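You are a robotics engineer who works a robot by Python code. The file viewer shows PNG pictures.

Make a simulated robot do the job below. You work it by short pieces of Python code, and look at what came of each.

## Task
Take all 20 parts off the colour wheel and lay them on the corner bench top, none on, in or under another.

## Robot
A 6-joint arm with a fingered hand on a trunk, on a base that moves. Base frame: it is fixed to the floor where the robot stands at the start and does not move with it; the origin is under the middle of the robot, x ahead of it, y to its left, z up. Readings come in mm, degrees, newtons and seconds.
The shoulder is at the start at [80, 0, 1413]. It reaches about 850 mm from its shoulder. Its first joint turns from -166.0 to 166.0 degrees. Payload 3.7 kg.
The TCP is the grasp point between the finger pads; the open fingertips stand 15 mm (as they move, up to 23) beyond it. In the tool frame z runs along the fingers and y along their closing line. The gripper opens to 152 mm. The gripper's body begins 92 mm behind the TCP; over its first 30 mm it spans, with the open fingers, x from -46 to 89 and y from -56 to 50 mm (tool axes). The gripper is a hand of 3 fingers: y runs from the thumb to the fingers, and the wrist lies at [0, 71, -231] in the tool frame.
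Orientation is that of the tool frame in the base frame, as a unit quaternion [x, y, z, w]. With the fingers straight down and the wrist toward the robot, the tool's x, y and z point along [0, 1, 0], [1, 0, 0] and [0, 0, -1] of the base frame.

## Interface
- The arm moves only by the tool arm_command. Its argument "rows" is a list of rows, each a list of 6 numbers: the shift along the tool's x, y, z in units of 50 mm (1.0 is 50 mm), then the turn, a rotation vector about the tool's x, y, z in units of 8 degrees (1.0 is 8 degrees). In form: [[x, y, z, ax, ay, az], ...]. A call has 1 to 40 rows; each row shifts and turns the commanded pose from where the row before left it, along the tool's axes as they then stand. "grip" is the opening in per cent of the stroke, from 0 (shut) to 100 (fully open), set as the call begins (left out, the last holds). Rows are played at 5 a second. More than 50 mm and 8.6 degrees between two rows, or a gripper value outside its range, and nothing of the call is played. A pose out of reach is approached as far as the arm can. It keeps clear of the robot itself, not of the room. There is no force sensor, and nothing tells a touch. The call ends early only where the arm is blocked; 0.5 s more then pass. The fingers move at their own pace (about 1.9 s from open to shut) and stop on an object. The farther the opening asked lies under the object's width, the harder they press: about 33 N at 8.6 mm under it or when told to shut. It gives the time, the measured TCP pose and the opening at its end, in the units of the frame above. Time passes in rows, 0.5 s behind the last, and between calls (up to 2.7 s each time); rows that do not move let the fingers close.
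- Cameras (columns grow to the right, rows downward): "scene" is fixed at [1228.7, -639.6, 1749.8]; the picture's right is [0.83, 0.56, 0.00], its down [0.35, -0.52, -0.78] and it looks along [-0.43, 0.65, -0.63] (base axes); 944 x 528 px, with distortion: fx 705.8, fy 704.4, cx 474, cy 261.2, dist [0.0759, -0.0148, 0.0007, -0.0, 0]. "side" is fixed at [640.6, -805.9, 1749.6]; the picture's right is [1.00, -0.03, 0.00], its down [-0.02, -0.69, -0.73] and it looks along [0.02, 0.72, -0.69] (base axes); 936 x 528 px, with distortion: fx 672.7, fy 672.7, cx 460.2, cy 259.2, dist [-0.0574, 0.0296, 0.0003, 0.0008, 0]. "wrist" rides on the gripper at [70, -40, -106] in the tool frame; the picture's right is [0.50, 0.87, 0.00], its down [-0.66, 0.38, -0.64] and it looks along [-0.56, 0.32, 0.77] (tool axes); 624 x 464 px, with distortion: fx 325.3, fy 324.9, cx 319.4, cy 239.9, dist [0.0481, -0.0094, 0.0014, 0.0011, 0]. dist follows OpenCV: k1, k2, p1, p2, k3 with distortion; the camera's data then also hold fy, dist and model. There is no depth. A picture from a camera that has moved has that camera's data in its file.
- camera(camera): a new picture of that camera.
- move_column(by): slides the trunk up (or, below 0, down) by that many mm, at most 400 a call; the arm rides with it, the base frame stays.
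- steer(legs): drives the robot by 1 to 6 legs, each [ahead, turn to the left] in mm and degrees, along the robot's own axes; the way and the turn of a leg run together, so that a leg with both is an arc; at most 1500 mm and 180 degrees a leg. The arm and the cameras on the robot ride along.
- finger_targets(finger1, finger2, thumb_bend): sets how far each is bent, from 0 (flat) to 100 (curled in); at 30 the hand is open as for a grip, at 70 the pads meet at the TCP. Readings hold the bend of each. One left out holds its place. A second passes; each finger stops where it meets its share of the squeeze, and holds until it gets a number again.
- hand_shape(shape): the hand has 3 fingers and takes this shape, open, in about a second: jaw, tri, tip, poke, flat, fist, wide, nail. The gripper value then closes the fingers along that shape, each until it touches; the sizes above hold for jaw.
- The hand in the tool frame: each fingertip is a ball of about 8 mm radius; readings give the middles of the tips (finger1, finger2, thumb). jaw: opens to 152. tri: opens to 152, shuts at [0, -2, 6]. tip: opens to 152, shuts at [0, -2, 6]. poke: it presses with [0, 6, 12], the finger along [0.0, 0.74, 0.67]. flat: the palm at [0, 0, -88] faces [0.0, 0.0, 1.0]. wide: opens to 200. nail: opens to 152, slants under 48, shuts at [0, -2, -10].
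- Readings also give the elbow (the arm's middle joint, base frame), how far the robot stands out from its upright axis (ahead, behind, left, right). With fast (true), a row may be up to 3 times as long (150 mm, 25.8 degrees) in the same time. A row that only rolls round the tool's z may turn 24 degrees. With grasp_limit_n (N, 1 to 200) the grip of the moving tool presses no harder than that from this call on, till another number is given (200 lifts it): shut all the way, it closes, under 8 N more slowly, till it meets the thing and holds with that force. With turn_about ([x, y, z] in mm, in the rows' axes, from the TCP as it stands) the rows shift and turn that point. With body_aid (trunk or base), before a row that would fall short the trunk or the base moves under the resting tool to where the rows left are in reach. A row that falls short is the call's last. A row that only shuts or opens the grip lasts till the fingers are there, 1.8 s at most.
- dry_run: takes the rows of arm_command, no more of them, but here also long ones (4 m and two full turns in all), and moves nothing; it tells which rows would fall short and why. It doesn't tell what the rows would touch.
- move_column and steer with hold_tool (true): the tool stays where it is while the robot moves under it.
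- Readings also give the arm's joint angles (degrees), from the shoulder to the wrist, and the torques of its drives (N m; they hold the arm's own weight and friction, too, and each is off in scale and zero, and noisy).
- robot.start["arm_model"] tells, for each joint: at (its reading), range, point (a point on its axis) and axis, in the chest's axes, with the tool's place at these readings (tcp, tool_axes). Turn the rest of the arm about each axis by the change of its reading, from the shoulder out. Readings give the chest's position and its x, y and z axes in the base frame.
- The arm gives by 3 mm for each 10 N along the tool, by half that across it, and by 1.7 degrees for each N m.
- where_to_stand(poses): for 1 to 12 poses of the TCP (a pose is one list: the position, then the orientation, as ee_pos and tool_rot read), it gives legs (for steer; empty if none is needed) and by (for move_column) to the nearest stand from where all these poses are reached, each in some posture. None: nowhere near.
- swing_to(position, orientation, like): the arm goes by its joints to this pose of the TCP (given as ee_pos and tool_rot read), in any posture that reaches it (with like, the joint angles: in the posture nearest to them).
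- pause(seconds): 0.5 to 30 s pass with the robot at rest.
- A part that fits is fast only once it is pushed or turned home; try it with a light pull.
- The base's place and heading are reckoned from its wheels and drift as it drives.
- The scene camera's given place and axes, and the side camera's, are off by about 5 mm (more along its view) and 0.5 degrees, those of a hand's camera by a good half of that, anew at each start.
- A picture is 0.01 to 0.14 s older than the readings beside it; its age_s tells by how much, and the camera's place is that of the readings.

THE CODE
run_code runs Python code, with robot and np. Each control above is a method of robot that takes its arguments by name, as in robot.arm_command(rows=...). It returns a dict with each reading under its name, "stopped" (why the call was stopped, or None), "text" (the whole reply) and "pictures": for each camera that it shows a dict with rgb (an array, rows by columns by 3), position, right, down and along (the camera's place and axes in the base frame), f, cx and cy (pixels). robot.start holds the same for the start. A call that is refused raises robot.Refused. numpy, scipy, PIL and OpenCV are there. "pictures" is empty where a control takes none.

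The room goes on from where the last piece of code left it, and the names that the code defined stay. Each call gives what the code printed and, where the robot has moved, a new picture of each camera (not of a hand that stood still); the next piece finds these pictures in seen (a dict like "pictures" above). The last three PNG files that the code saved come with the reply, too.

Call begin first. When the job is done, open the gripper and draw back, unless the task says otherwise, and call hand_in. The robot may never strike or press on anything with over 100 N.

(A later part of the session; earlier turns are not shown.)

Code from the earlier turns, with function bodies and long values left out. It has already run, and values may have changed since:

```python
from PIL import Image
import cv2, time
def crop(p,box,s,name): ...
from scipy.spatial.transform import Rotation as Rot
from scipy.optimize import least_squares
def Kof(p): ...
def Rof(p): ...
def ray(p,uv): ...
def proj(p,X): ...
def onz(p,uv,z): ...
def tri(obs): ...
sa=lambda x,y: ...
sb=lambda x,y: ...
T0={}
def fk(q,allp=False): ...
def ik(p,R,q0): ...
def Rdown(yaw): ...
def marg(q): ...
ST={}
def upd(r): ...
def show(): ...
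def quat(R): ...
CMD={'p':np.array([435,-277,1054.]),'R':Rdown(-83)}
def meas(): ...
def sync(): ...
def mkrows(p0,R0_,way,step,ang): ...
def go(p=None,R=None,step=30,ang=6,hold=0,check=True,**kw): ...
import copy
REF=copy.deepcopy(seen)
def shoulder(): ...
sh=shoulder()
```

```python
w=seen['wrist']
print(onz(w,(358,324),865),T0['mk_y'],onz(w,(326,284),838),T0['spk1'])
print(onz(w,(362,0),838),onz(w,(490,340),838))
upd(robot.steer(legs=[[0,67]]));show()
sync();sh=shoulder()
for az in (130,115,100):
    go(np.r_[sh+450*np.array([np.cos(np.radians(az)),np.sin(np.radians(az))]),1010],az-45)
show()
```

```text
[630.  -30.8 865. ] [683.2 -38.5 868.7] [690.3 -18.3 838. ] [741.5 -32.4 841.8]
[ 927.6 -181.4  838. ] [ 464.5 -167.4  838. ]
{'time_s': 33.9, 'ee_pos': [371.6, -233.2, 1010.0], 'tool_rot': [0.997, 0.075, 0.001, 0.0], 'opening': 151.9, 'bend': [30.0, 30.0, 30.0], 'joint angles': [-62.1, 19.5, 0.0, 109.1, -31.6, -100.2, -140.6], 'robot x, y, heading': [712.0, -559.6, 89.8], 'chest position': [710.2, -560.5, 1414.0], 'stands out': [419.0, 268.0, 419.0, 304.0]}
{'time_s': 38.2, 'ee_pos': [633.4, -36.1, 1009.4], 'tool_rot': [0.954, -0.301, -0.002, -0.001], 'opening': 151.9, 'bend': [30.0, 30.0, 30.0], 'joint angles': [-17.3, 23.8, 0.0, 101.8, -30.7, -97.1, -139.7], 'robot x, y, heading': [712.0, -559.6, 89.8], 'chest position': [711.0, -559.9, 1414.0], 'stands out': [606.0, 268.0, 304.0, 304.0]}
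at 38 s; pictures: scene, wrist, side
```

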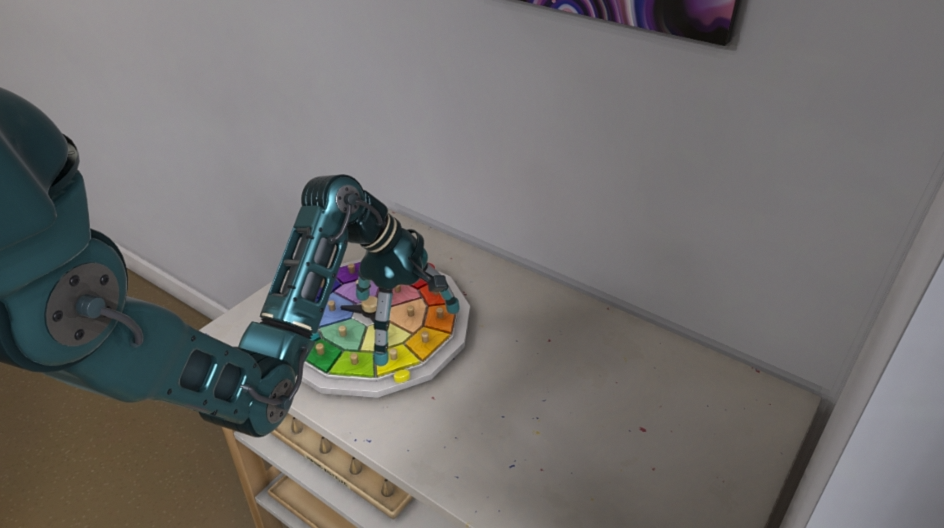

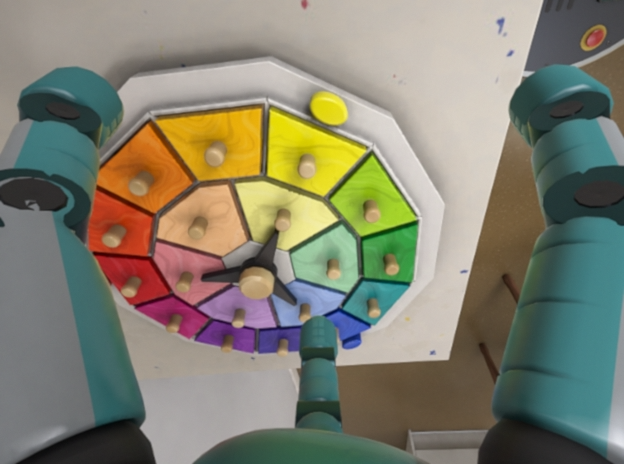

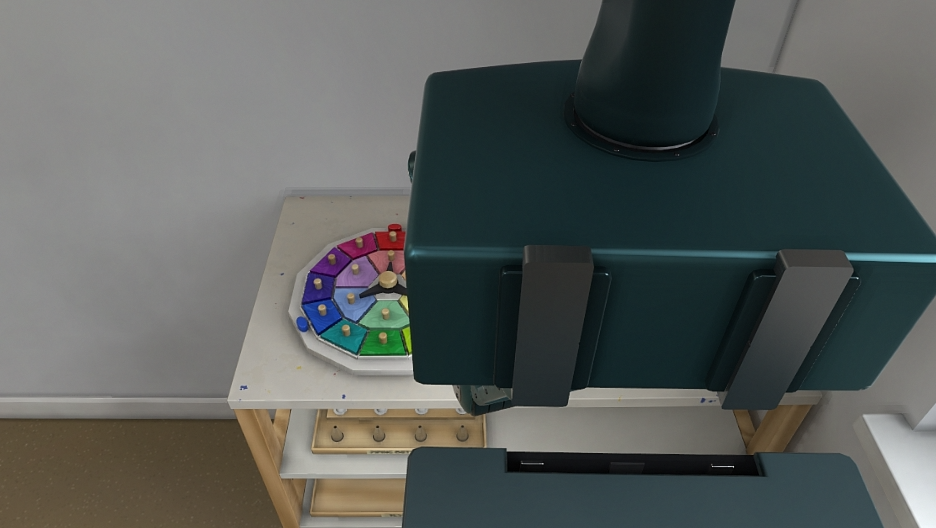

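```python
w=seen['wrist']
ob={'yelor':(214,156),'yellow':(307,169),'yelgr':(374,214),'green':(392,267),'orange':(137,187),'redor':(112,240),'red':(128,290),'i_or':(196,230),'i_yel':(283,221),'i_gr':(334,271),'cap':(256,285)}
for k,uv in ob.items(): print(k,onz(w,uv,882 if k!='cap' else 891),T0[k])
print('edge',[onz(w,uv,838) for uv in[(543,0),(523,76),(449,359)]])
# base outline seen in the earlier wrist picture
w0=REF['wrist'];c=np.array([-133.7,-555.5]);h=np.radians(-92.8);Rb=np.array([[np.cos(h),np.sin(h)],[-np.sin(h),np.cos(h)]])
for z in (250,300,350):
    print(z,[Rb@(onz(w0,uv,z)[:2]-c) for uv in[(418,0),(430,30),(455,58),(490,72),(530,66),(575,44),(622,8)]])
crop(w0,(380,0,624,120),4,'a.png')
```

```text
yelor [609.1  50.3 882. ] [668.   46.4 884.7]
yellow [592.  -19.7 882. ] [648.9 -16.9 885.1]
yelgr [543.3 -73.5 882. ] [600.8 -61.6 885. ]
green [475.7 -92.8 882. ] [536.  -75.6 883.3]
orange [587.4 120.9 882. ] [652.3 112.  884.5]
redor [534.5 168.9 882. ] [606.7 161.3 882.5]
red [465.9 186.5 882. ] [542.5 182.4 880.6]
i_or [539.3  88.3 882. ] [604.4  87.7 882.6]
i_yel [542.7   7.5 882. ] [602.2  13.7 883.3]
i_gr [474.9 -34.2 882. ] [537.5 -20.8 882.4]
cap [470.7  46.3 891. ] [539.7  53.9 890.6]
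edge [array([ 678.6, -188. ,  838. ]), array([ 631.9, -190.1,  838. ]), array([ 217.1, -202. ,  838. ])]
250 [array([261.2,  71.8]), array([232.3, 133.6]), array([169.6, 204.2]), array([ 81.2, 253.2]), array([-12.3, 258.5]), array([-103.5,  229.8]), array([-181. ,  175.7])]
300 [array([272.6,  65.8]), array([245.3, 124.3]), array([186.1, 190.9]), array([102.5, 237.3]), array([ 14.1, 242.3]), array([-72.1, 215.1]), array([-145.2,  164.1])]
350 [array([284. ,  59.9]), array([258.2, 114.9]), array([202.5, 177.7]), array([123.8, 221.4]), array([ 40.6, 226.1]), array([-40.6, 200.5]), array([-109.5,  152.4])]
at 38 s; pictures: a.png
```

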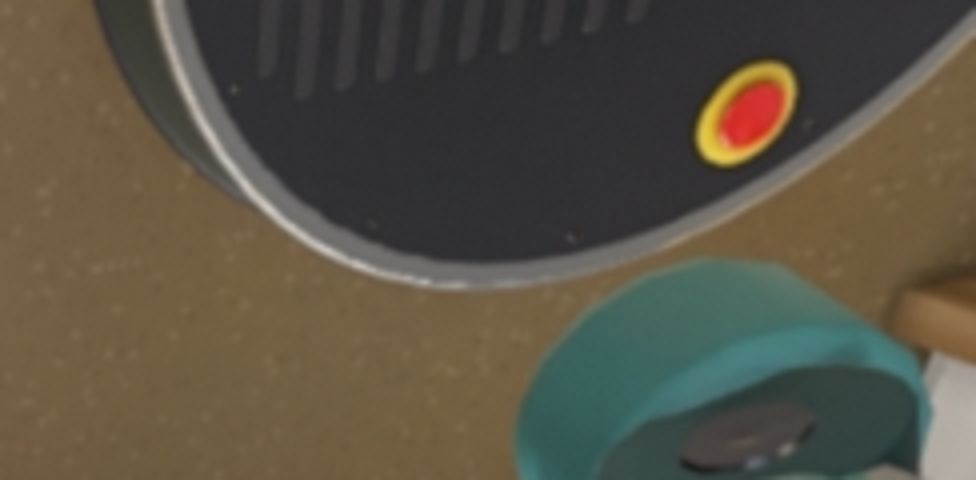

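```python
upd(robot.steer(legs=[[0,22],[84,0],[0,-17]]));show()
```

```text
{'time_s': 41.5, 'ee_pos': [557.4, 32.2, 1009.3], 'tool_rot': [0.966, -0.26, 0.0, -0.002], 'opening': 151.9, 'bend': [30.0, 30.0, 30.0], 'joint angles': [-17.4, 23.8, 0.0, 101.9, -30.8, -97.0, -139.7], 'robot x, y, heading': [681.9, -479.7, 94.3], 'chest position': [678.0, -481.8, 1414.6], 'stands out': [606.0, 268.0, 304.0, 304.0]}
at 42 s; pictures: scene, wrist, side
```

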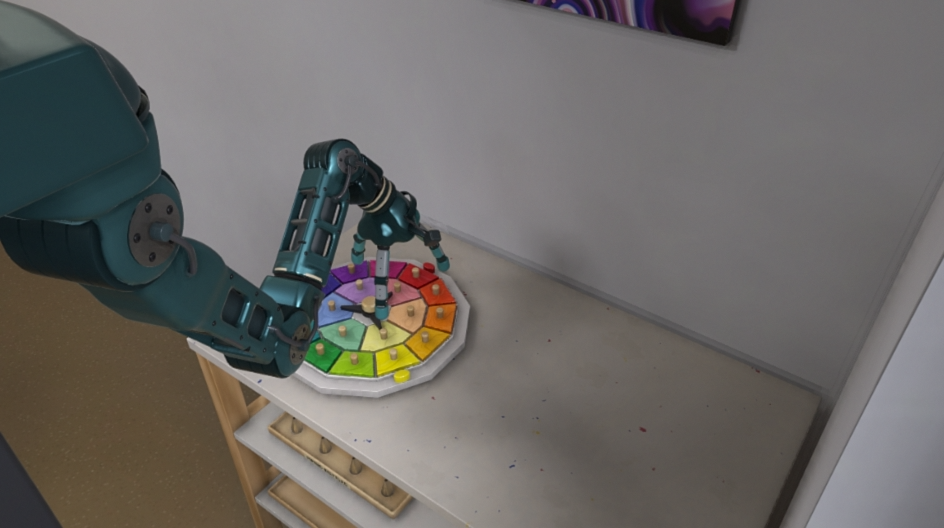

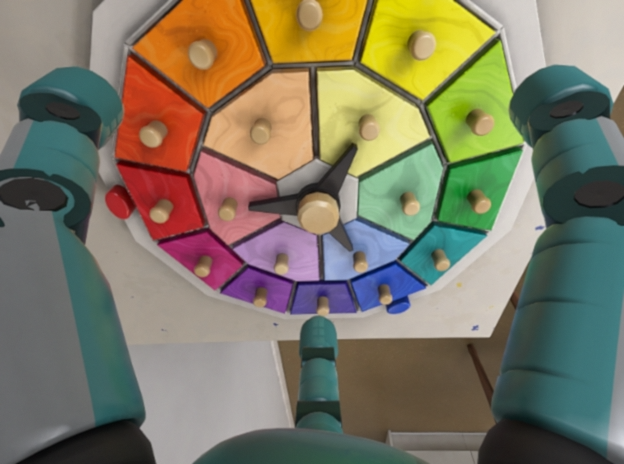

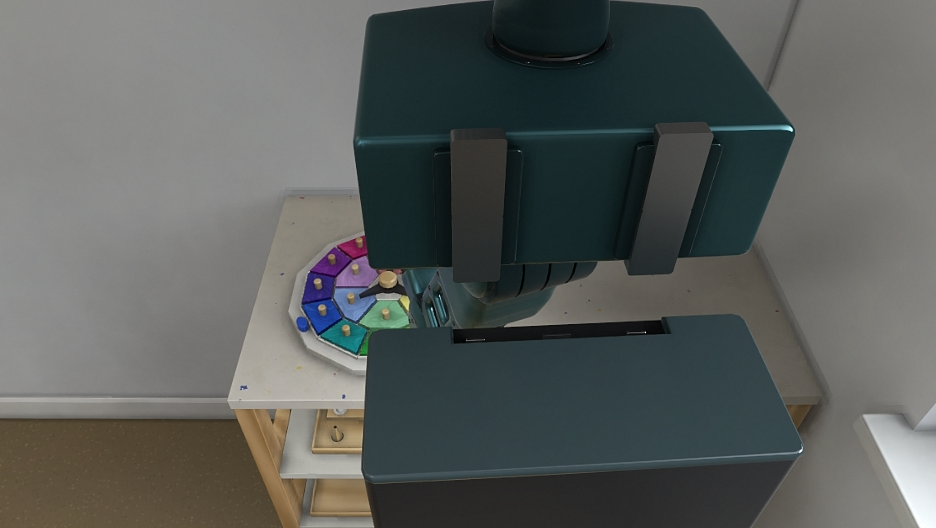

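```python
upd(robot.move_column(by=-30))
sh=shoulder();print(sh)
def azof(p): 
    s=shoulder();return float(np.degrees(np.arctan2(p[1]-s[1],p[0]-s[0])))
def toq(p,R):
    x,y,h=ST['robot x, y, heading'];Rb=Rot.from_euler('z',h,degrees=True).as_matrix()
    return Rb.T@(np.array(p)-np.array([x,y,ST['chest position'][2]])),Rb.T@R
def ikw(p,yaw,cz=None):
    a,b=toq(p,Rdown(yaw))
    if cz is not None: a[2]=p[2]-cz
    return ik(a,b,[-np.degrees(np.arctan2(a[1],a[0]-80))-7,30,0,85,-30,-90,-135])
def swing(p,yaw):
    q,e=ikw(p,yaw);r=upd(robot.swing_to(position=list(map(float,p)),orientation=quat(Rdown(yaw)),like=q.tolist()));CMD['p']=np.array(p,float);CMD['R']=Rdown(yaw);return r
def cam(name='wrist'):
    r=robot.camera(camera=name);p=r['pictures'][name];p=dict(p);p['cmd_p']=CMD['p'].copy();p['cmd_R']=CMD['R'].copy();p['mp'],p['mR']=meas();p['q']=list(ST['joint angles']);p['tips']=ST.get('fingertips');return p
swing([560,30,985],60)
VW=[]
plan=[([560,30,985],60),([560,-30,985],35),([520,-20,970],40),([560,110,985],80),([520,110,970],85),([470,40,970],70),([450,-40,975],50),([620,60,1010],60),([540,50,1030],60),([500,60,965],55)]
for p,y in plan:
    q,e=ikw(p,y);print(p,y,q,round(e,2),round(marg(q),1))
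```

```text
[ 675.9 -400. ]
[560, 30, 985] 60 [ -18.    23.7    0.   103.6  -30.9  -98.7 -140.5] 0.0 16.3
[560, -30, 985] 35 [ -23.5   19.7    0.   110.1  -44.9 -115.  -122.5] 1.83 0.0
[520, -20, 970] 40 [ -27.8   22.     0.   102.9  -43.1 -111.4 -119.2] 0.0 3.6
[560, 110, 985] 80 [ -11.9   32.8    0.    87.1  -16.6  -83.3 -157.3] 0.0 14.7
[520, 110, 970] 85 [ -15.9   33.5    0.    82.3  -16.2  -79.1 -157. ] 0.0 15.0
[470, 40, 970] 70 [ -27.3   28.6    0.    91.3  -30.3  -92.1 -137.2] 0.0 22.9
[450, -40, 975] 50 [ -37.3   24.4    0.    99.9  -42.8 -110.8 -119.1] 0.0 4.2
[620, 60, 1010] 60 [  -8.6   27.4    0.   103.4  -26.2  -98.3 -148.6] 0.0 16.7
[540, 50, 1030] 60 [ -19.4   31.4    0.   100.9  -32.2 -103.6 -142.2] 0.0 11.4
[500, 60, 965] 55 [ -24.    31.2    0.    85.4  -35.2  -94.9 -126.7] 0.0 20.1
at 44 s; pictures: scene, wrist, side
```

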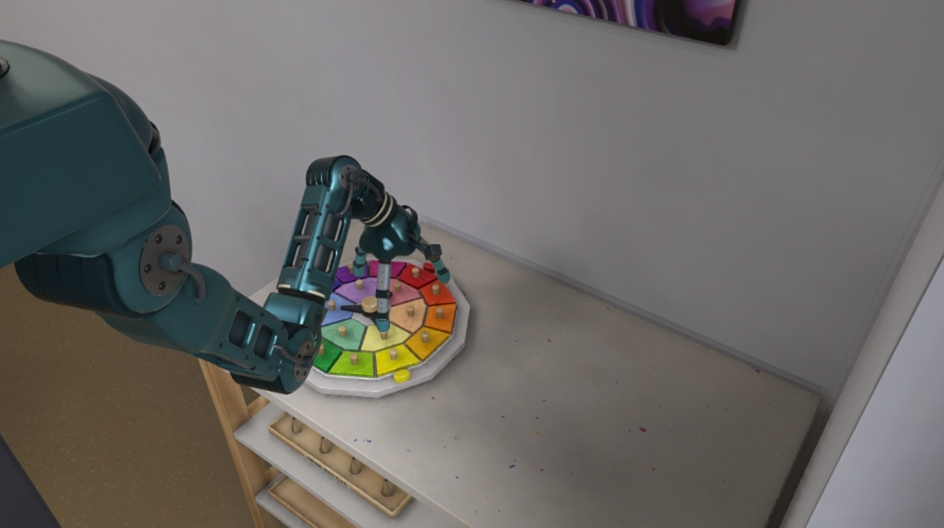

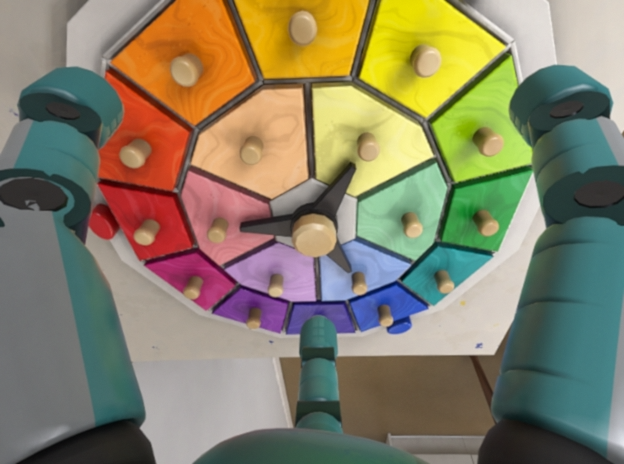

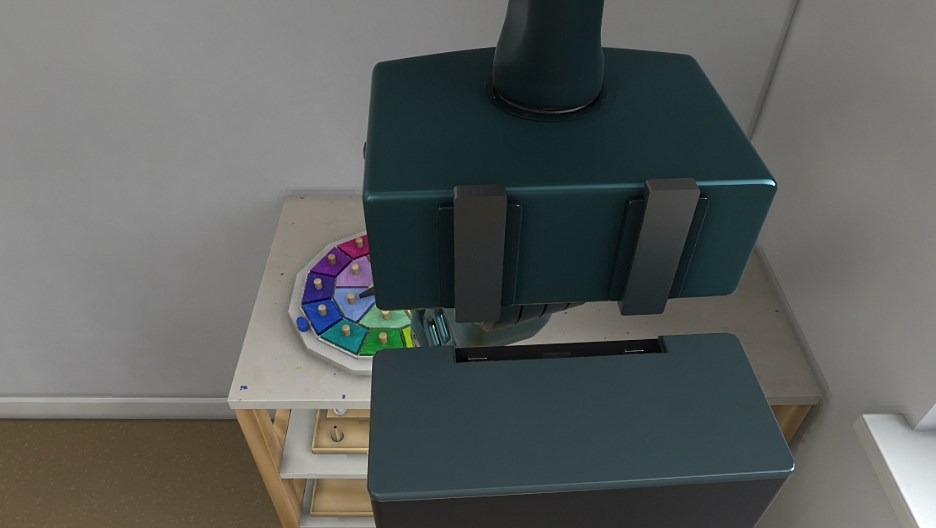

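```python
plan=[([560,30,985],60),([560,-20,985],45),([510,-10,975],45),([440,-20,975],55),([430,60,975],85),([470,120,975],95),([540,130,975],85),([540,100,985],45),([620,60,1010],60),([540,50,1030],70),([500,60,968],55)]
for p,y in plan:
    q,e=ikw(p,y)
    if e>.1 or marg(q)<2: print('skip',p,y,q);continue
    go(p,y,hold=2);v=cam();VW.append(v)
    Rm=v['mR'];print(p,y,v['mp']-v['cmd_p'],np.degrees(Rot.from_matrix(Rm@v['cmd_R'].T).as_rotvec()).round(2).tolist(),(Rm.T@(v['position']-v['mp'])).round(2).tolist(),ST['chest position'])
def mosaic(ims,name,cols=3):
    ims=[np.asarray(i) for i in ims];h,w=ims[0].shape[:2];rows=(len(ims)+cols-1)//cols
    M=np.zeros((rows*h,cols*w,3),np.uint8)
    for i,im in enumerate(ims): M[i//cols*h:(i//cols+1)*h,i%cols*w:(i%cols+1)*w]=im
    Image.fromarray(M).save(name)
mosaic([v['rgb'] for v in VW],'a.png',3)
```

```text
[560, 30, 985] 60 [-0.4 -0.1 -0.1] [0.22, -0.06, -0.13] [68.63, -40.54, -106.72] [676.9, -482.2, 1383.1]
[560, -20, 985] 45 [0.1 0.6 2. ] [0.09, 0.21, -0.03] [67.76, -40.32, -105.51] [677.1, -482.3, 1383.1]
[510, -10, 975] 45 [1.1 0.9 0.5] [-0.11, 0.04, 0.08] [66.96, -39.38, -107.82] [678.9, -483.1, 1384.2]
[440, -20, 975] 55 [ 1.2 -0.4 -1.2] [-0.07, -0.22, 0.2] [67.37, -40.46, -109.1] [677.5, -483.3, 1382.7]
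[430, 60, 975] 85 [0.2 0.4 1.8] [0.22, -0.24, 0.07] [68.88, -40.98, -106.37] [677.5, -483.7, 1382.7]
[470, 120, 975] 95 [-0.8 -0.4  0.4] [0.11, 0.0, -0.19] [70.33, -43.97, -106.71] [677.4, -483.6, 1382.7]
[540, 130, 975] 85 [-1.1  0.   0. ] [-0.23, -0.1, -0.04] [68.43, -42.44, -107.32] [677.2, -483.4, 1382.7]
[540, 100, 985] 45 [-0.8 -0.2  0. ] [0.19, 0.17, -0.28] [67.84, -41.17, -106.79] [677.5, -483.3, 1382.7]
[620, 60, 1010] 60 [-0.5 -0.2  1. ] [0.05, -0.25, 0.34] [67.91, -41.54, -107.25] [677.6, -483.4, 1382.7]
[540, 50, 1030] 70 [ 0.7 -0.3  0.7] [-0.23, 0.04, -0.04] [66.81, -41.9, -107.22] [677.8, -483.3, 1382.7]
[500, 60, 968] 55 [ 0.1 -1.1 -0.8] [0.0, 0.0, 0.09] [68.73, -40.78, -106.6] [677.7, -483.5, 1382.7]
at 58 s; pictures: scene, wrist, side, a.png
```

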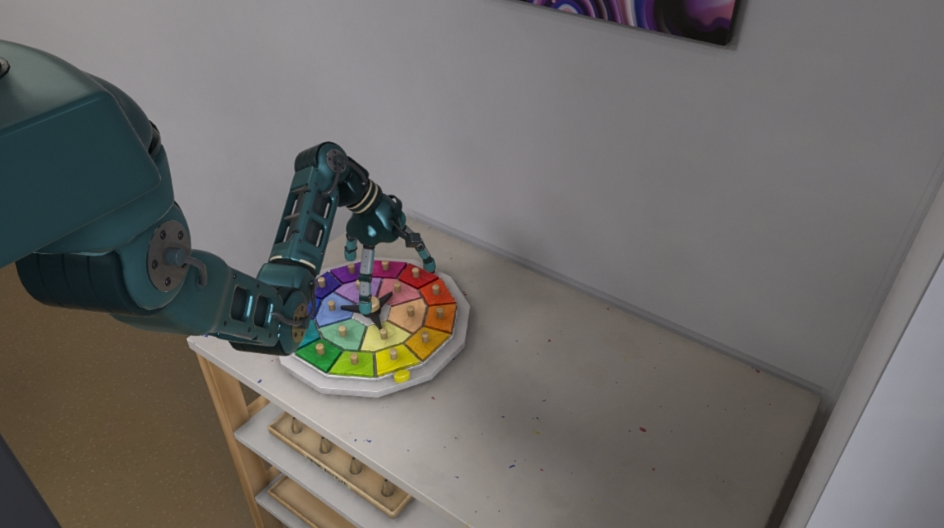

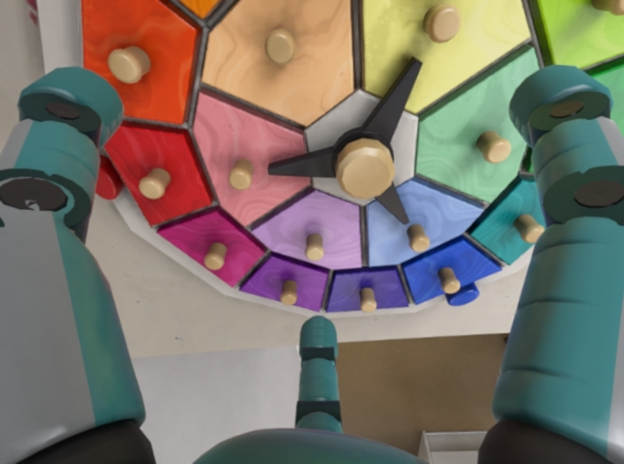

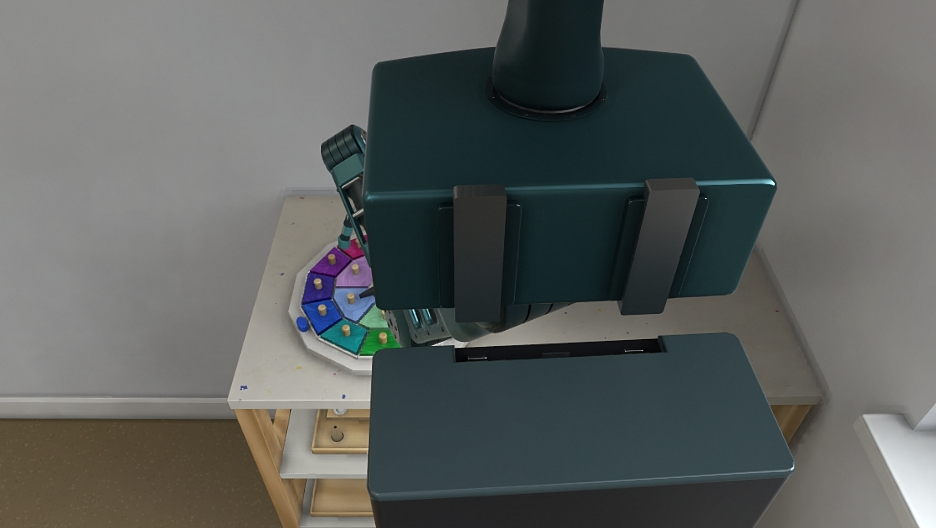

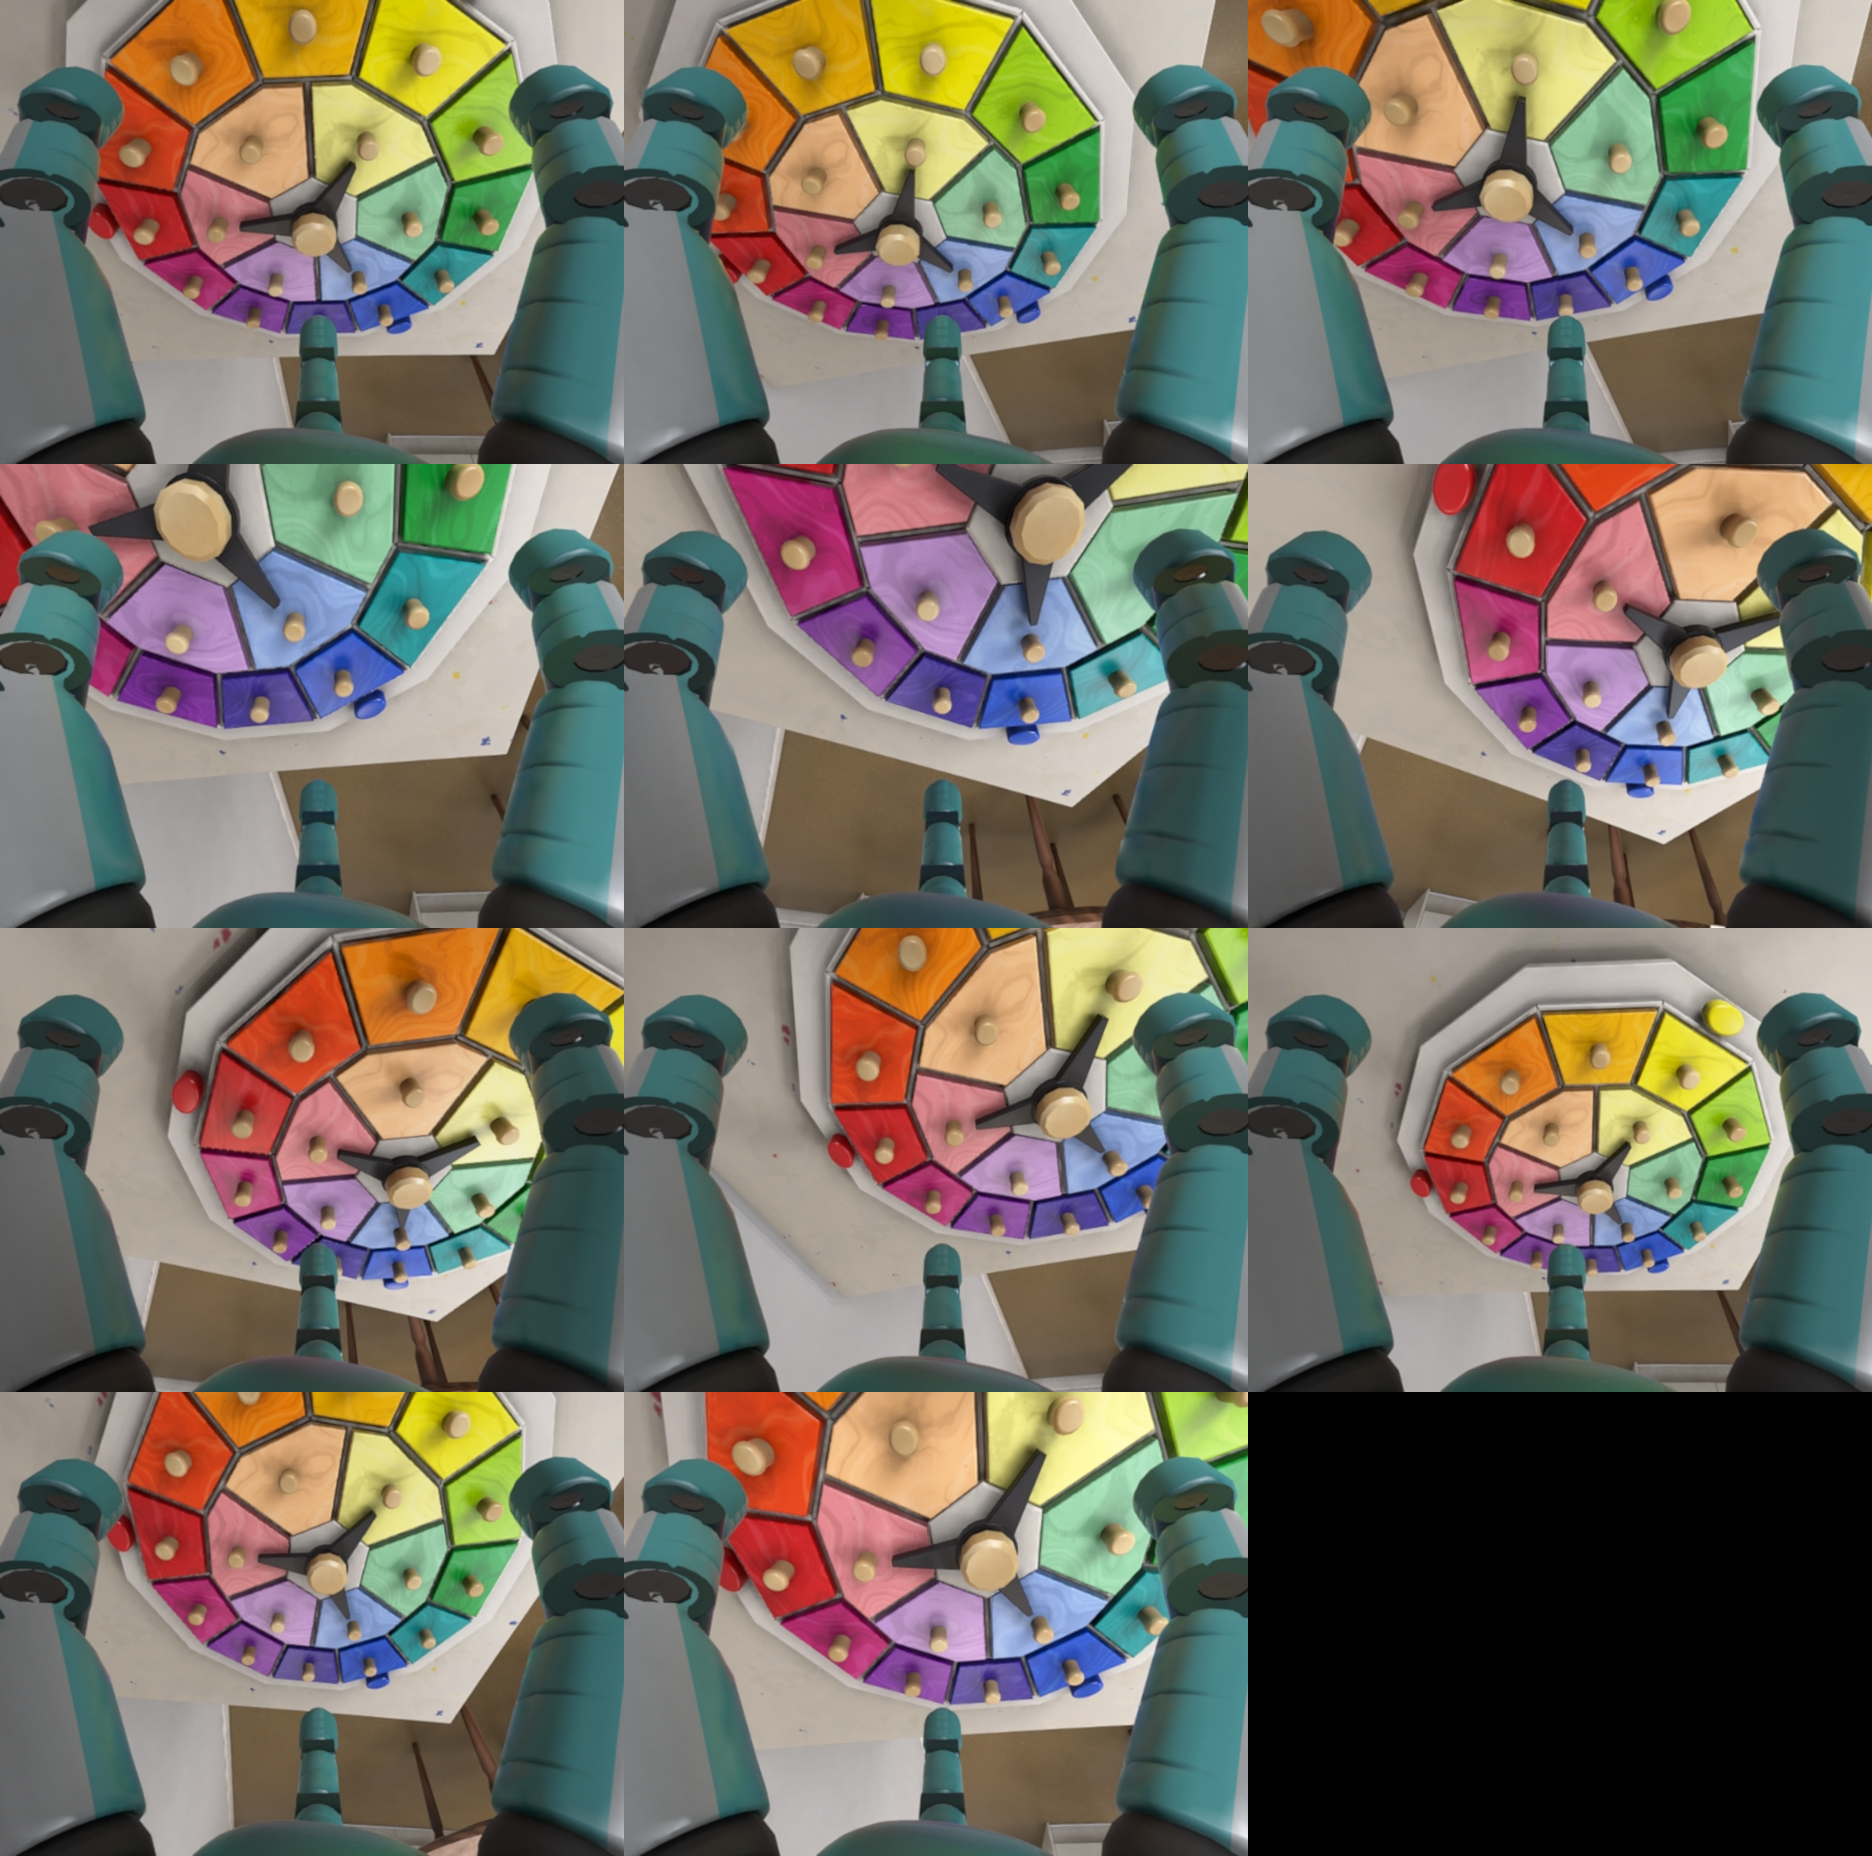

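```python
OUT=['red','redor','orange','yelor','yellow','yelgr','green','teal','blue','bluvi','violet','redvi']
INN=['i_red','i_or','i_yel','i_gr','i_blu','i_vi']
# nominal mount
Rc0=Rot.from_matrix(np.array([v['mR'].T@Rof(v).T for v in VW])).mean().as_matrix();tc0=np.mean([v['cmd_R'].T@(v['position']-v['cmd_p']) for v in VW],0);print(Rc0.round(3).tolist(),tc0)
HE={'R':Rc0,'t':tc0}
def wcam(v,he=None,dp=np.zeros(6)):
    he=he or HE;Rt=Rot.from_rotvec(np.radians(dp[3:])).as_matrix()@v['cmd_R'];Rc=Rt@he['R']
    c={k:v[k] for k in('f','fy','cx','cy','dist','rgb')};c.update(position=v['cmd_p']+dp[:3]+Rt@he['t'],right=Rc[:,0],down=Rc[:,1],along=Rc[:,2]);return c
m0=dict(orange=(185,70),yelor=(303,27),yellow=(426,61),yelgr=(488,141),green=(486,222),teal=(444,281),blue=(386,316),violet=(254,318),redvi=(193,287),red=(147,232),redor=(135,153),i_or=(252,150),i_yel=(367,146),i_gr=(412,224),i_blu=(360,283),i_vi=(276,284),i_red=(218,230))
m10=dict(redor=(129,65),red=(154,183),redvi=(216,255),violet=(289,292),bluvi=(368,299),blue=(450,280),teal=(528,228),i_or=(280,46),i_yel=(442,23),i_gr=(493,147),i_blu=(419,237),i_vi=(315,246),i_red=(240,174))
def wheel(x):
    d={}
    for i,k in enumerate(OUT): a=np.radians(x[3]-30*i);d[k]=np.array([x[0]+x[4]*np.cos(a),x[1]+x[4]*np.sin(a),x[2]])
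    for i,k in enumerate(INN): a=np.radians(x[3]-60*i);d[k]=np.array([x[0]+x[5]*np.cos(a),x[1]+x[5]*np.sin(a),x[2]])
    return d
def f(x):
    d=wheel(x);return np.concatenate([proj(wcam(VW[i]),d[k])-uv for i,m in((0,m0),(10,m10)) for k,uv in m.items()])
s=least_squares(f,[478,46,885,92,129,74]);print(s.x,np.abs(s.fun).max());PG=wheel(s.x)
def chroma(rgb):
    a=np.log(rgb.astype(float)+12);return np.dstack([a[...,0]-a[...,1],a[...,2]-a[...,1]])
def cylsil(c,X,r,h,n=36):
    t=np.linspace(0,2*np.pi,n,endpoint=False);ring=np.c_[r*np.cos(t),r*np.sin(t),0*t]
    return cv2.convexHull(proj(c,np.r_[X+ring+[0,0,h/2],X+ring-[0,0,h/2]]).astype(np.float32)).reshape(-1,2)
def pcent(poly):
    m=cv2.moments(poly.astype(np.float32));return np.array([m['m10'],m['m01']])/m['m00'],m['m00']
def blob(c,X,r=5.5,h=14):
    poly=cylsil(c,X,r,h);u,A=pcent(poly);H,W=c['rgb'].shape[:2]
    if (X-c['position'])@c['along']<30 or poly[:,0].min()<4 or poly[:,1].min()<4 or poly[:,0].max()>W-5 or poly[:,1].max()>H-5: return None
    ch=chroma(cv2.GaussianBlur(c['rgb'],(0,0),.6));M=np.zeros((H,W),np.uint8);cv2.fillConvexPoly(M,poly.round().astype(np.int32),1)
    k=lambda n:cv2.getStructuringElement(cv2.MORPH_ELLIPSE,(2*n+1,2*n+1))
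    rr=int(np.sqrt(A/np.pi));inner=cv2.erode(M,k(max(1,rr//2)))>0;o1=cv2.dilate(M,k(rr//2+2))>0;o2=cv2.dilate(M,k(rr//2+5))>0
    cw=np.median(ch[inner],0);ct=np.median(ch[o2&~o1],0)
    if not(0.08<cw[0]<0.33 and -0.5<cw[1]<-0.15): return None
    if np.linalg.norm(cw-ct)<0.2: return None
    dw=np.linalg.norm(ch-cw,axis=2);dt=np.linalg.norm(ch-ct,axis=2)
    B=((dw<dt)&(dw<0.45)&o2).astype(np.uint8);B=cv2.morphologyEx(B,cv2.MORPH_OPEN,k(2))
    n,L,st,ce=cv2.connectedComponentsWithStats(B)
    if n<2: return None
    j=1+np.argmax([((L==j)&inner).sum() for j in range(1,n)])
    return ce[j],st[j,4]/A,(L==j)
OB=[];ims=[]
for i,v in enumerate(VW):
    c=wcam(v);im=v['rgb'].copy()
    for k,X in PG.items():
        b=blob(c,X)
        if b is None: continue
        OB.append((i,k,b[0],b[1]));cs,_=cv2.findContours(b[2].astype(np.uint8),cv2.RETR_EXTERNAL,cv2.CHAIN_APPROX_NONE);cv2.drawContours(im,cs,-1,(0,0,0),1)
    ims.append(im)
print(len(OB),np.percentile([o[3] for o in OB],[5,25,50,75,95]).round(2).tolist())
mosaic([ims[i] for i in(0,3,6,10)],'a.png',2)
```

```text
[[0.501, -0.662, -0.558], [0.866, 0.383, 0.322], [0.001, -0.644, 0.765]] [  68.1  -41.2 -107.5]
[489.3  36.5 899.2  91.8 126.2  72.8] 3.245838457024888
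128 [0.89, 1.12, 1.22, 1.34, 2.15]
at 58 s; pictures: a.png
```

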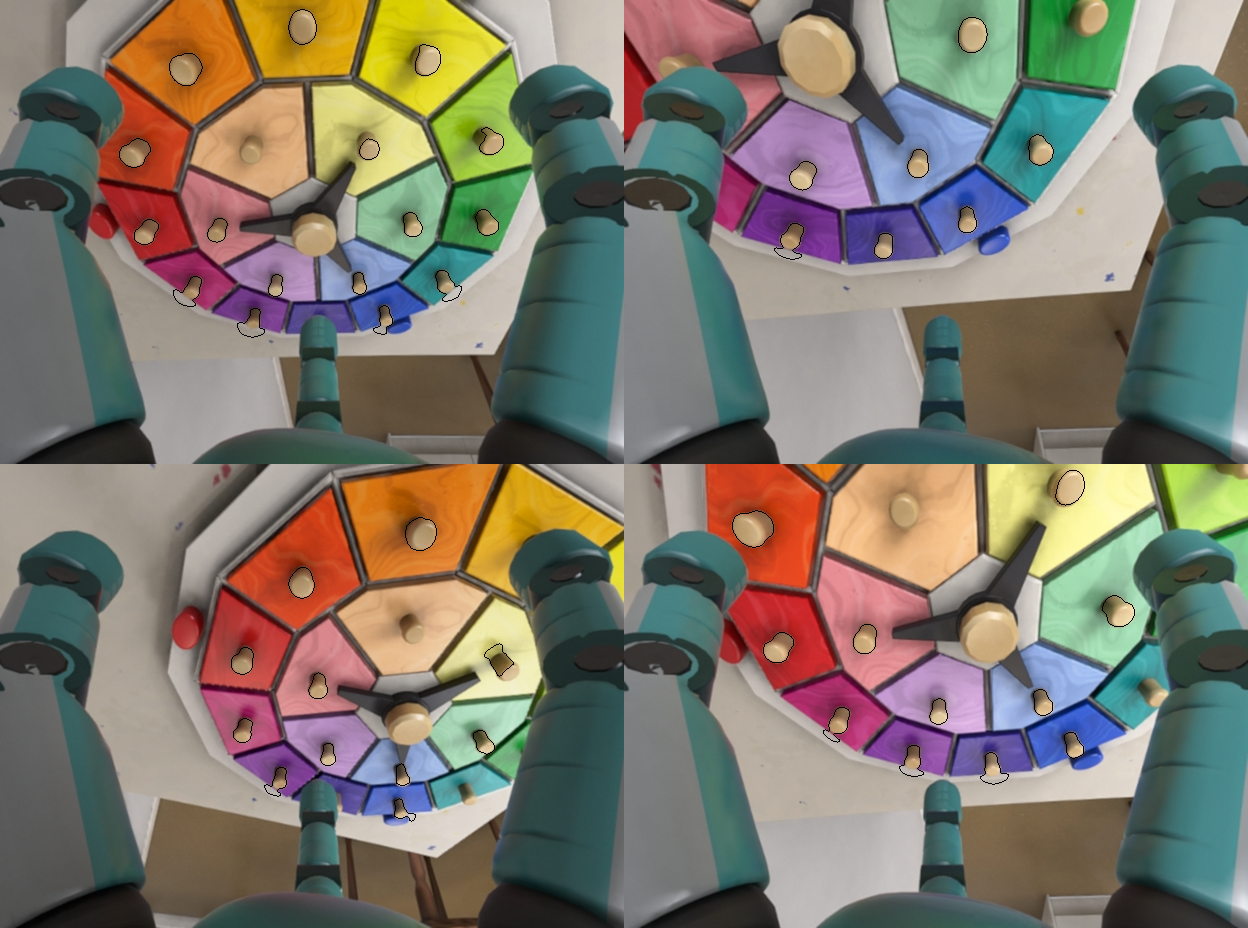

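```python
def blob(c,X,r=6,h=15):
    poly=cylsil(c,X,r,h);u,A=pcent(poly);H,W=c['rgb'].shape[:2]
    if (X-c['position'])@c['along']<30 or poly[:,0].min()<4 or poly[:,1].min()<4 or poly[:,0].max()>W-5 or poly[:,1].max()>H-5: return None
    ch=chroma(cv2.GaussianBlur(c['rgb'],(0,0),.6));M=np.zeros((H,W),np.uint8);cv2.fillConvexPoly(M,poly.round().astype(np.int32),1)
    k=lambda n:cv2.getStructuringElement(cv2.MORPH_ELLIPSE,(2*n+1,2*n+1))
    rr=int(np.sqrt(A/np.pi));inner=cv2.erode(M,k(max(1,rr//2)))>0;o1=cv2.dilate(M,k(rr//2+2))>0;o2=cv2.dilate(M,k(rr//2+5))>0
    cw=np.median(ch[inner],0);ct=np.median(ch[o2&~o1],0)
    if not(0.08<cw[0]<0.33 and -0.5<cw[1]<-0.15): return None
    if np.linalg.norm(cw-ct)<0.2: return None
    dw=np.linalg.norm(ch-cw,axis=2);dt=np.linalg.norm(ch-ct,axis=2);dg=np.linalg.norm(ch-np.array([.04,-.04]),axis=2)
    B=((dw<dt)&(dw<0.45)&o2);g=(dg<dw)&o2
    g=cv2.morphologyEx(g.astype(np.uint8),cv2.MORPH_OPEN,k(1))>0
    B=cv2.morphologyEx((B&~g).astype(np.uint8),cv2.MORPH_OPEN,k(3))
    n,L,st,ce=cv2.connectedComponentsWithStats(B)
    if n<2: return None
    j=1+np.argmax([((L==j)&inner).sum() for j in range(1,n)])
    return ce[j],st[j,4]/A,(L==j)
def detect(views,PGs,dps=None):
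    OB=[]
    for i,v in enumerate(views):
        c=wcam(v,dp=np.zeros(6) if dps is None else dps[i])
        for k,X in PGs.items():
            if k in('i_or','i_yel','yelgr','cap'): continue
            b=blob(c,X)
            if b is not None and .85<b[1]<1.2:
                u,A=pcent(cylsil(c,X,6,15));OB.append((i,k,b[0]-(u-proj(c,X)),b[1]))
    return OB
def BA(OB,nv):
    ks=sorted({o[1] for o in OB})
    def un(x):
        he={'R':Rc0@Rot.from_rotvec(np.radians(x[3:6])).as_matrix(),'t':tc0+x[:3]}
        return he,x[6:6+6*nv].reshape(nv,6),x[6+6*nv:12+6*nv],x[12+6*nv:].reshape(-1,3)
    def f(x):
        he,dp,wp,dk=un(x);d=wheel(wp);res=[]
        for i in range(nv):
            o=[a for a in OB if a[0]==i]
            if o: res.append(((proj(wcam(VW[i],he,dp[i]),np.array([d[a[1]]+dk[ks.index(a[1])] for a in o])).reshape(-1,2)-np.array([a[2] for a in o]))/.5).ravel())
        return np.r_[np.concatenate(res),x[:3]/3,x[3:6]/.4,(dp/[.5,.5,.5,.1,.1,.1]).ravel(),(dk/[.7,.7,.2]).ravel()]
    x0=np.r_[np.zeros(6+6*nv),s.x,np.zeros(3*len(ks))]
    r=least_squares(f,x0,loss='soft_l1',f_scale=2);he,dp,wp,dk=un(r.x);d=wheel(wp)
    for j,k in enumerate(ks): d[k]=d[k]+dk[j]
    sd=np.sqrt(np.diag(np.linalg.inv(r.jac.T@r.jac)))
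    print('n',len(OB),'rms px',np.sqrt(np.mean(r.fun[:2*len(OB)]**2))*.5,'he',r.x[:6].round(2).tolist(),'sd',sd[:6].round(2).tolist(),'wheel',wp,sd[6+6*nv:12+6*nv].round(2).tolist())
    return he,dp,wp,d
OB=detect(VW,PG);he,DP,WP,PG=BA(OB,len(VW));HE.update(he)
OB=detect(VW,PG,DP);he,DP,WP,PG=BA(OB,len(VW));HE.update(he)
print(DP.round(2).tolist());print(HE['t'])
for k,v in PG.items(): print(k,v,v-wheel(WP)[k])
```

```text
n 58 rms px 0.2422317728207923 he [1.63, 2.42, 0.16, -0.12, 0.0, 0.11] sd [0.93, 0.96, 3.0, 0.13, 0.14, 0.15] wheel [490.1  33.3 900.3  91.7 125.3  72.2] [0.71, 0.74, 3.08, 0.2, 0.45, 0.48]
n 59 rms px 0.2860003471255395 he [1.79, 1.89, 0.15, -0.22, 0.05, 0.16] sd [0.94, 0.95, 3.0, 0.13, 0.13, 0.15] wheel [490.1  33.4 900.4  91.7 125.3  72.1] [0.71, 0.73, 3.08, 0.2, 0.45, 0.49]
[[-0.0, 0.24, -0.43, 0.04, 0.02, -0.09], [-0.41, 0.36, 0.8, 0.08, 0.08, -0.09], [0.46, -0.09, 0.59, 0.04, -0.04, 0.0], [0.34, 0.17, -0.09, 0.01, -0.01, 0.03], [-0.71, 0.17, 0.31, 0.03, 0.03, 0.03], [0.0, 0.3, 0.17, -0.06, 0.0, -0.08], [0.11, -0.18, -0.3, -0.01, -0.02, 0.01], [-0.66, 0.48, 0.39, 0.03, 0.05, -0.04], [0.13, -0.25, -0.29, -0.04, -0.06, 0.19], [0.64, -0.4, -0.26, -0.07, -0.06, -0.04], [-0.01, -1.14, -0.85, -0.03, -0.03, 0.12]]
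[  69.8  -39.3 -107.3]
red [486.1 158.8 900.3] [-0.2  0.2 -0.1]
redor [549.5 143.7 900.3] [ 0.  -0.1 -0. ]
orange [596.6  99.3 900.4] [-0.1 -0.1 -0. ]
yelor [615.3  37.2 900.4] [-0.1 -0.  -0. ]
yellow [600.4 -26.3 900.4] [-0.2 -0.3  0.1]
yelgr [556.1 -73.2 900.4] [0. 0. 0.]
green [494.1 -91.9 900.4] [ 0.1 -0.  -0. ]
teal [431.1 -76.9 900.4] [ 0.3  0.1 -0. ]
blue [383.5 -32.6 900.4] [0. 0. 0.]
bluvi [364.8  29.6 900.4] [0. 0. 0.]
violet [379.7  92.7 900.4] [0. 0. 0.]
redvi [424.1 140.2 900.5] [-0.1  0.2  0.1]
i_red [487.8 105.4 900.6] [-0.1 -0.   0.2]
i_or [551.4  71.3 900.4] [0. 0. 0.]
i_yel [553.6  -0.7 900.4] [0. 0. 0.]
i_gr [492.4 -38.8 900.3] [ 0.  -0.1 -0.1]
i_blu [428.8  -4.5 900.4] [0. 0. 0.]
i_vi [426.9  67.8 900.4] [0.3 0.3 0. ]
at 58 s; pictures: none, as the robot has not moved
```

```python
def ikR(p,R,q0=None):
    a,b=toq(p,R);return ik(a,b,q0 if q0 is not None else ST['joint angles'])
go([540,40,1005],60)
plan=[]
for p,y,rv in [([560,33,1005],60,[0,22,0]),([470,33,1010],60,[0,-25,0]),([530,-10,1010],55,[25,0,0]),([530,70,1010],70,[-22,0,0]),([500,0,1010],70,[18,-18,0]),([560,-10,1005],50,[18,18,0])]:
    R=Rot.from_rotvec(np.radians(rv)).as_matrix()@Rdown(y);q,e=ikR(p,R);print(p,y,rv,q,round(e,2),round(marg(q),1))
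    if e<.1 and marg(q)>3: plan.append((p,R))
n0=len(VW)
for p,R in plan:
    go(p,R,hold=2);VW.append(cam());go([540,40,1005],60)
mosaic([v['rgb'] for v in VW[n0:]],'a.png',3)
```

```text
[560, 33, 1005] 60 [0, 22, 0] [  -5.2   22.2    0.   110.6   -6.   -99.4 -136.5] 0.0 15.6
[470, 33, 1010] 60 [0, -25, 0] [ -37.7   39.5    0.    71.8  -57.9 -101.6 -134.2] 0.0 13.4
[530, -10, 1010] 55 [25, 0, 0] [ -33.5    8.1    0.   122.7  -51.5  -90.1 -121.9] 0.0 24.3
[530, 70, 1010] 70 [-22, 0, 0] [ -14.6   46.2    0.    68.3  -17.7 -102.7 -149.4] 0.0 12.3
[500, 0, 1010] 70 [18, -18, 0] [ -40.5   18.6    0.   106.1  -58.7  -91.4 -140.2] 0.0 23.6
[560, -10, 1005] 50 [18, 18, 0] [ -14.7    6.5    0.   129.2  -24.1  -92.5 -122.3] 0.0 17.8
at 77 s; pictures: scene, wrist, side, a.png
```

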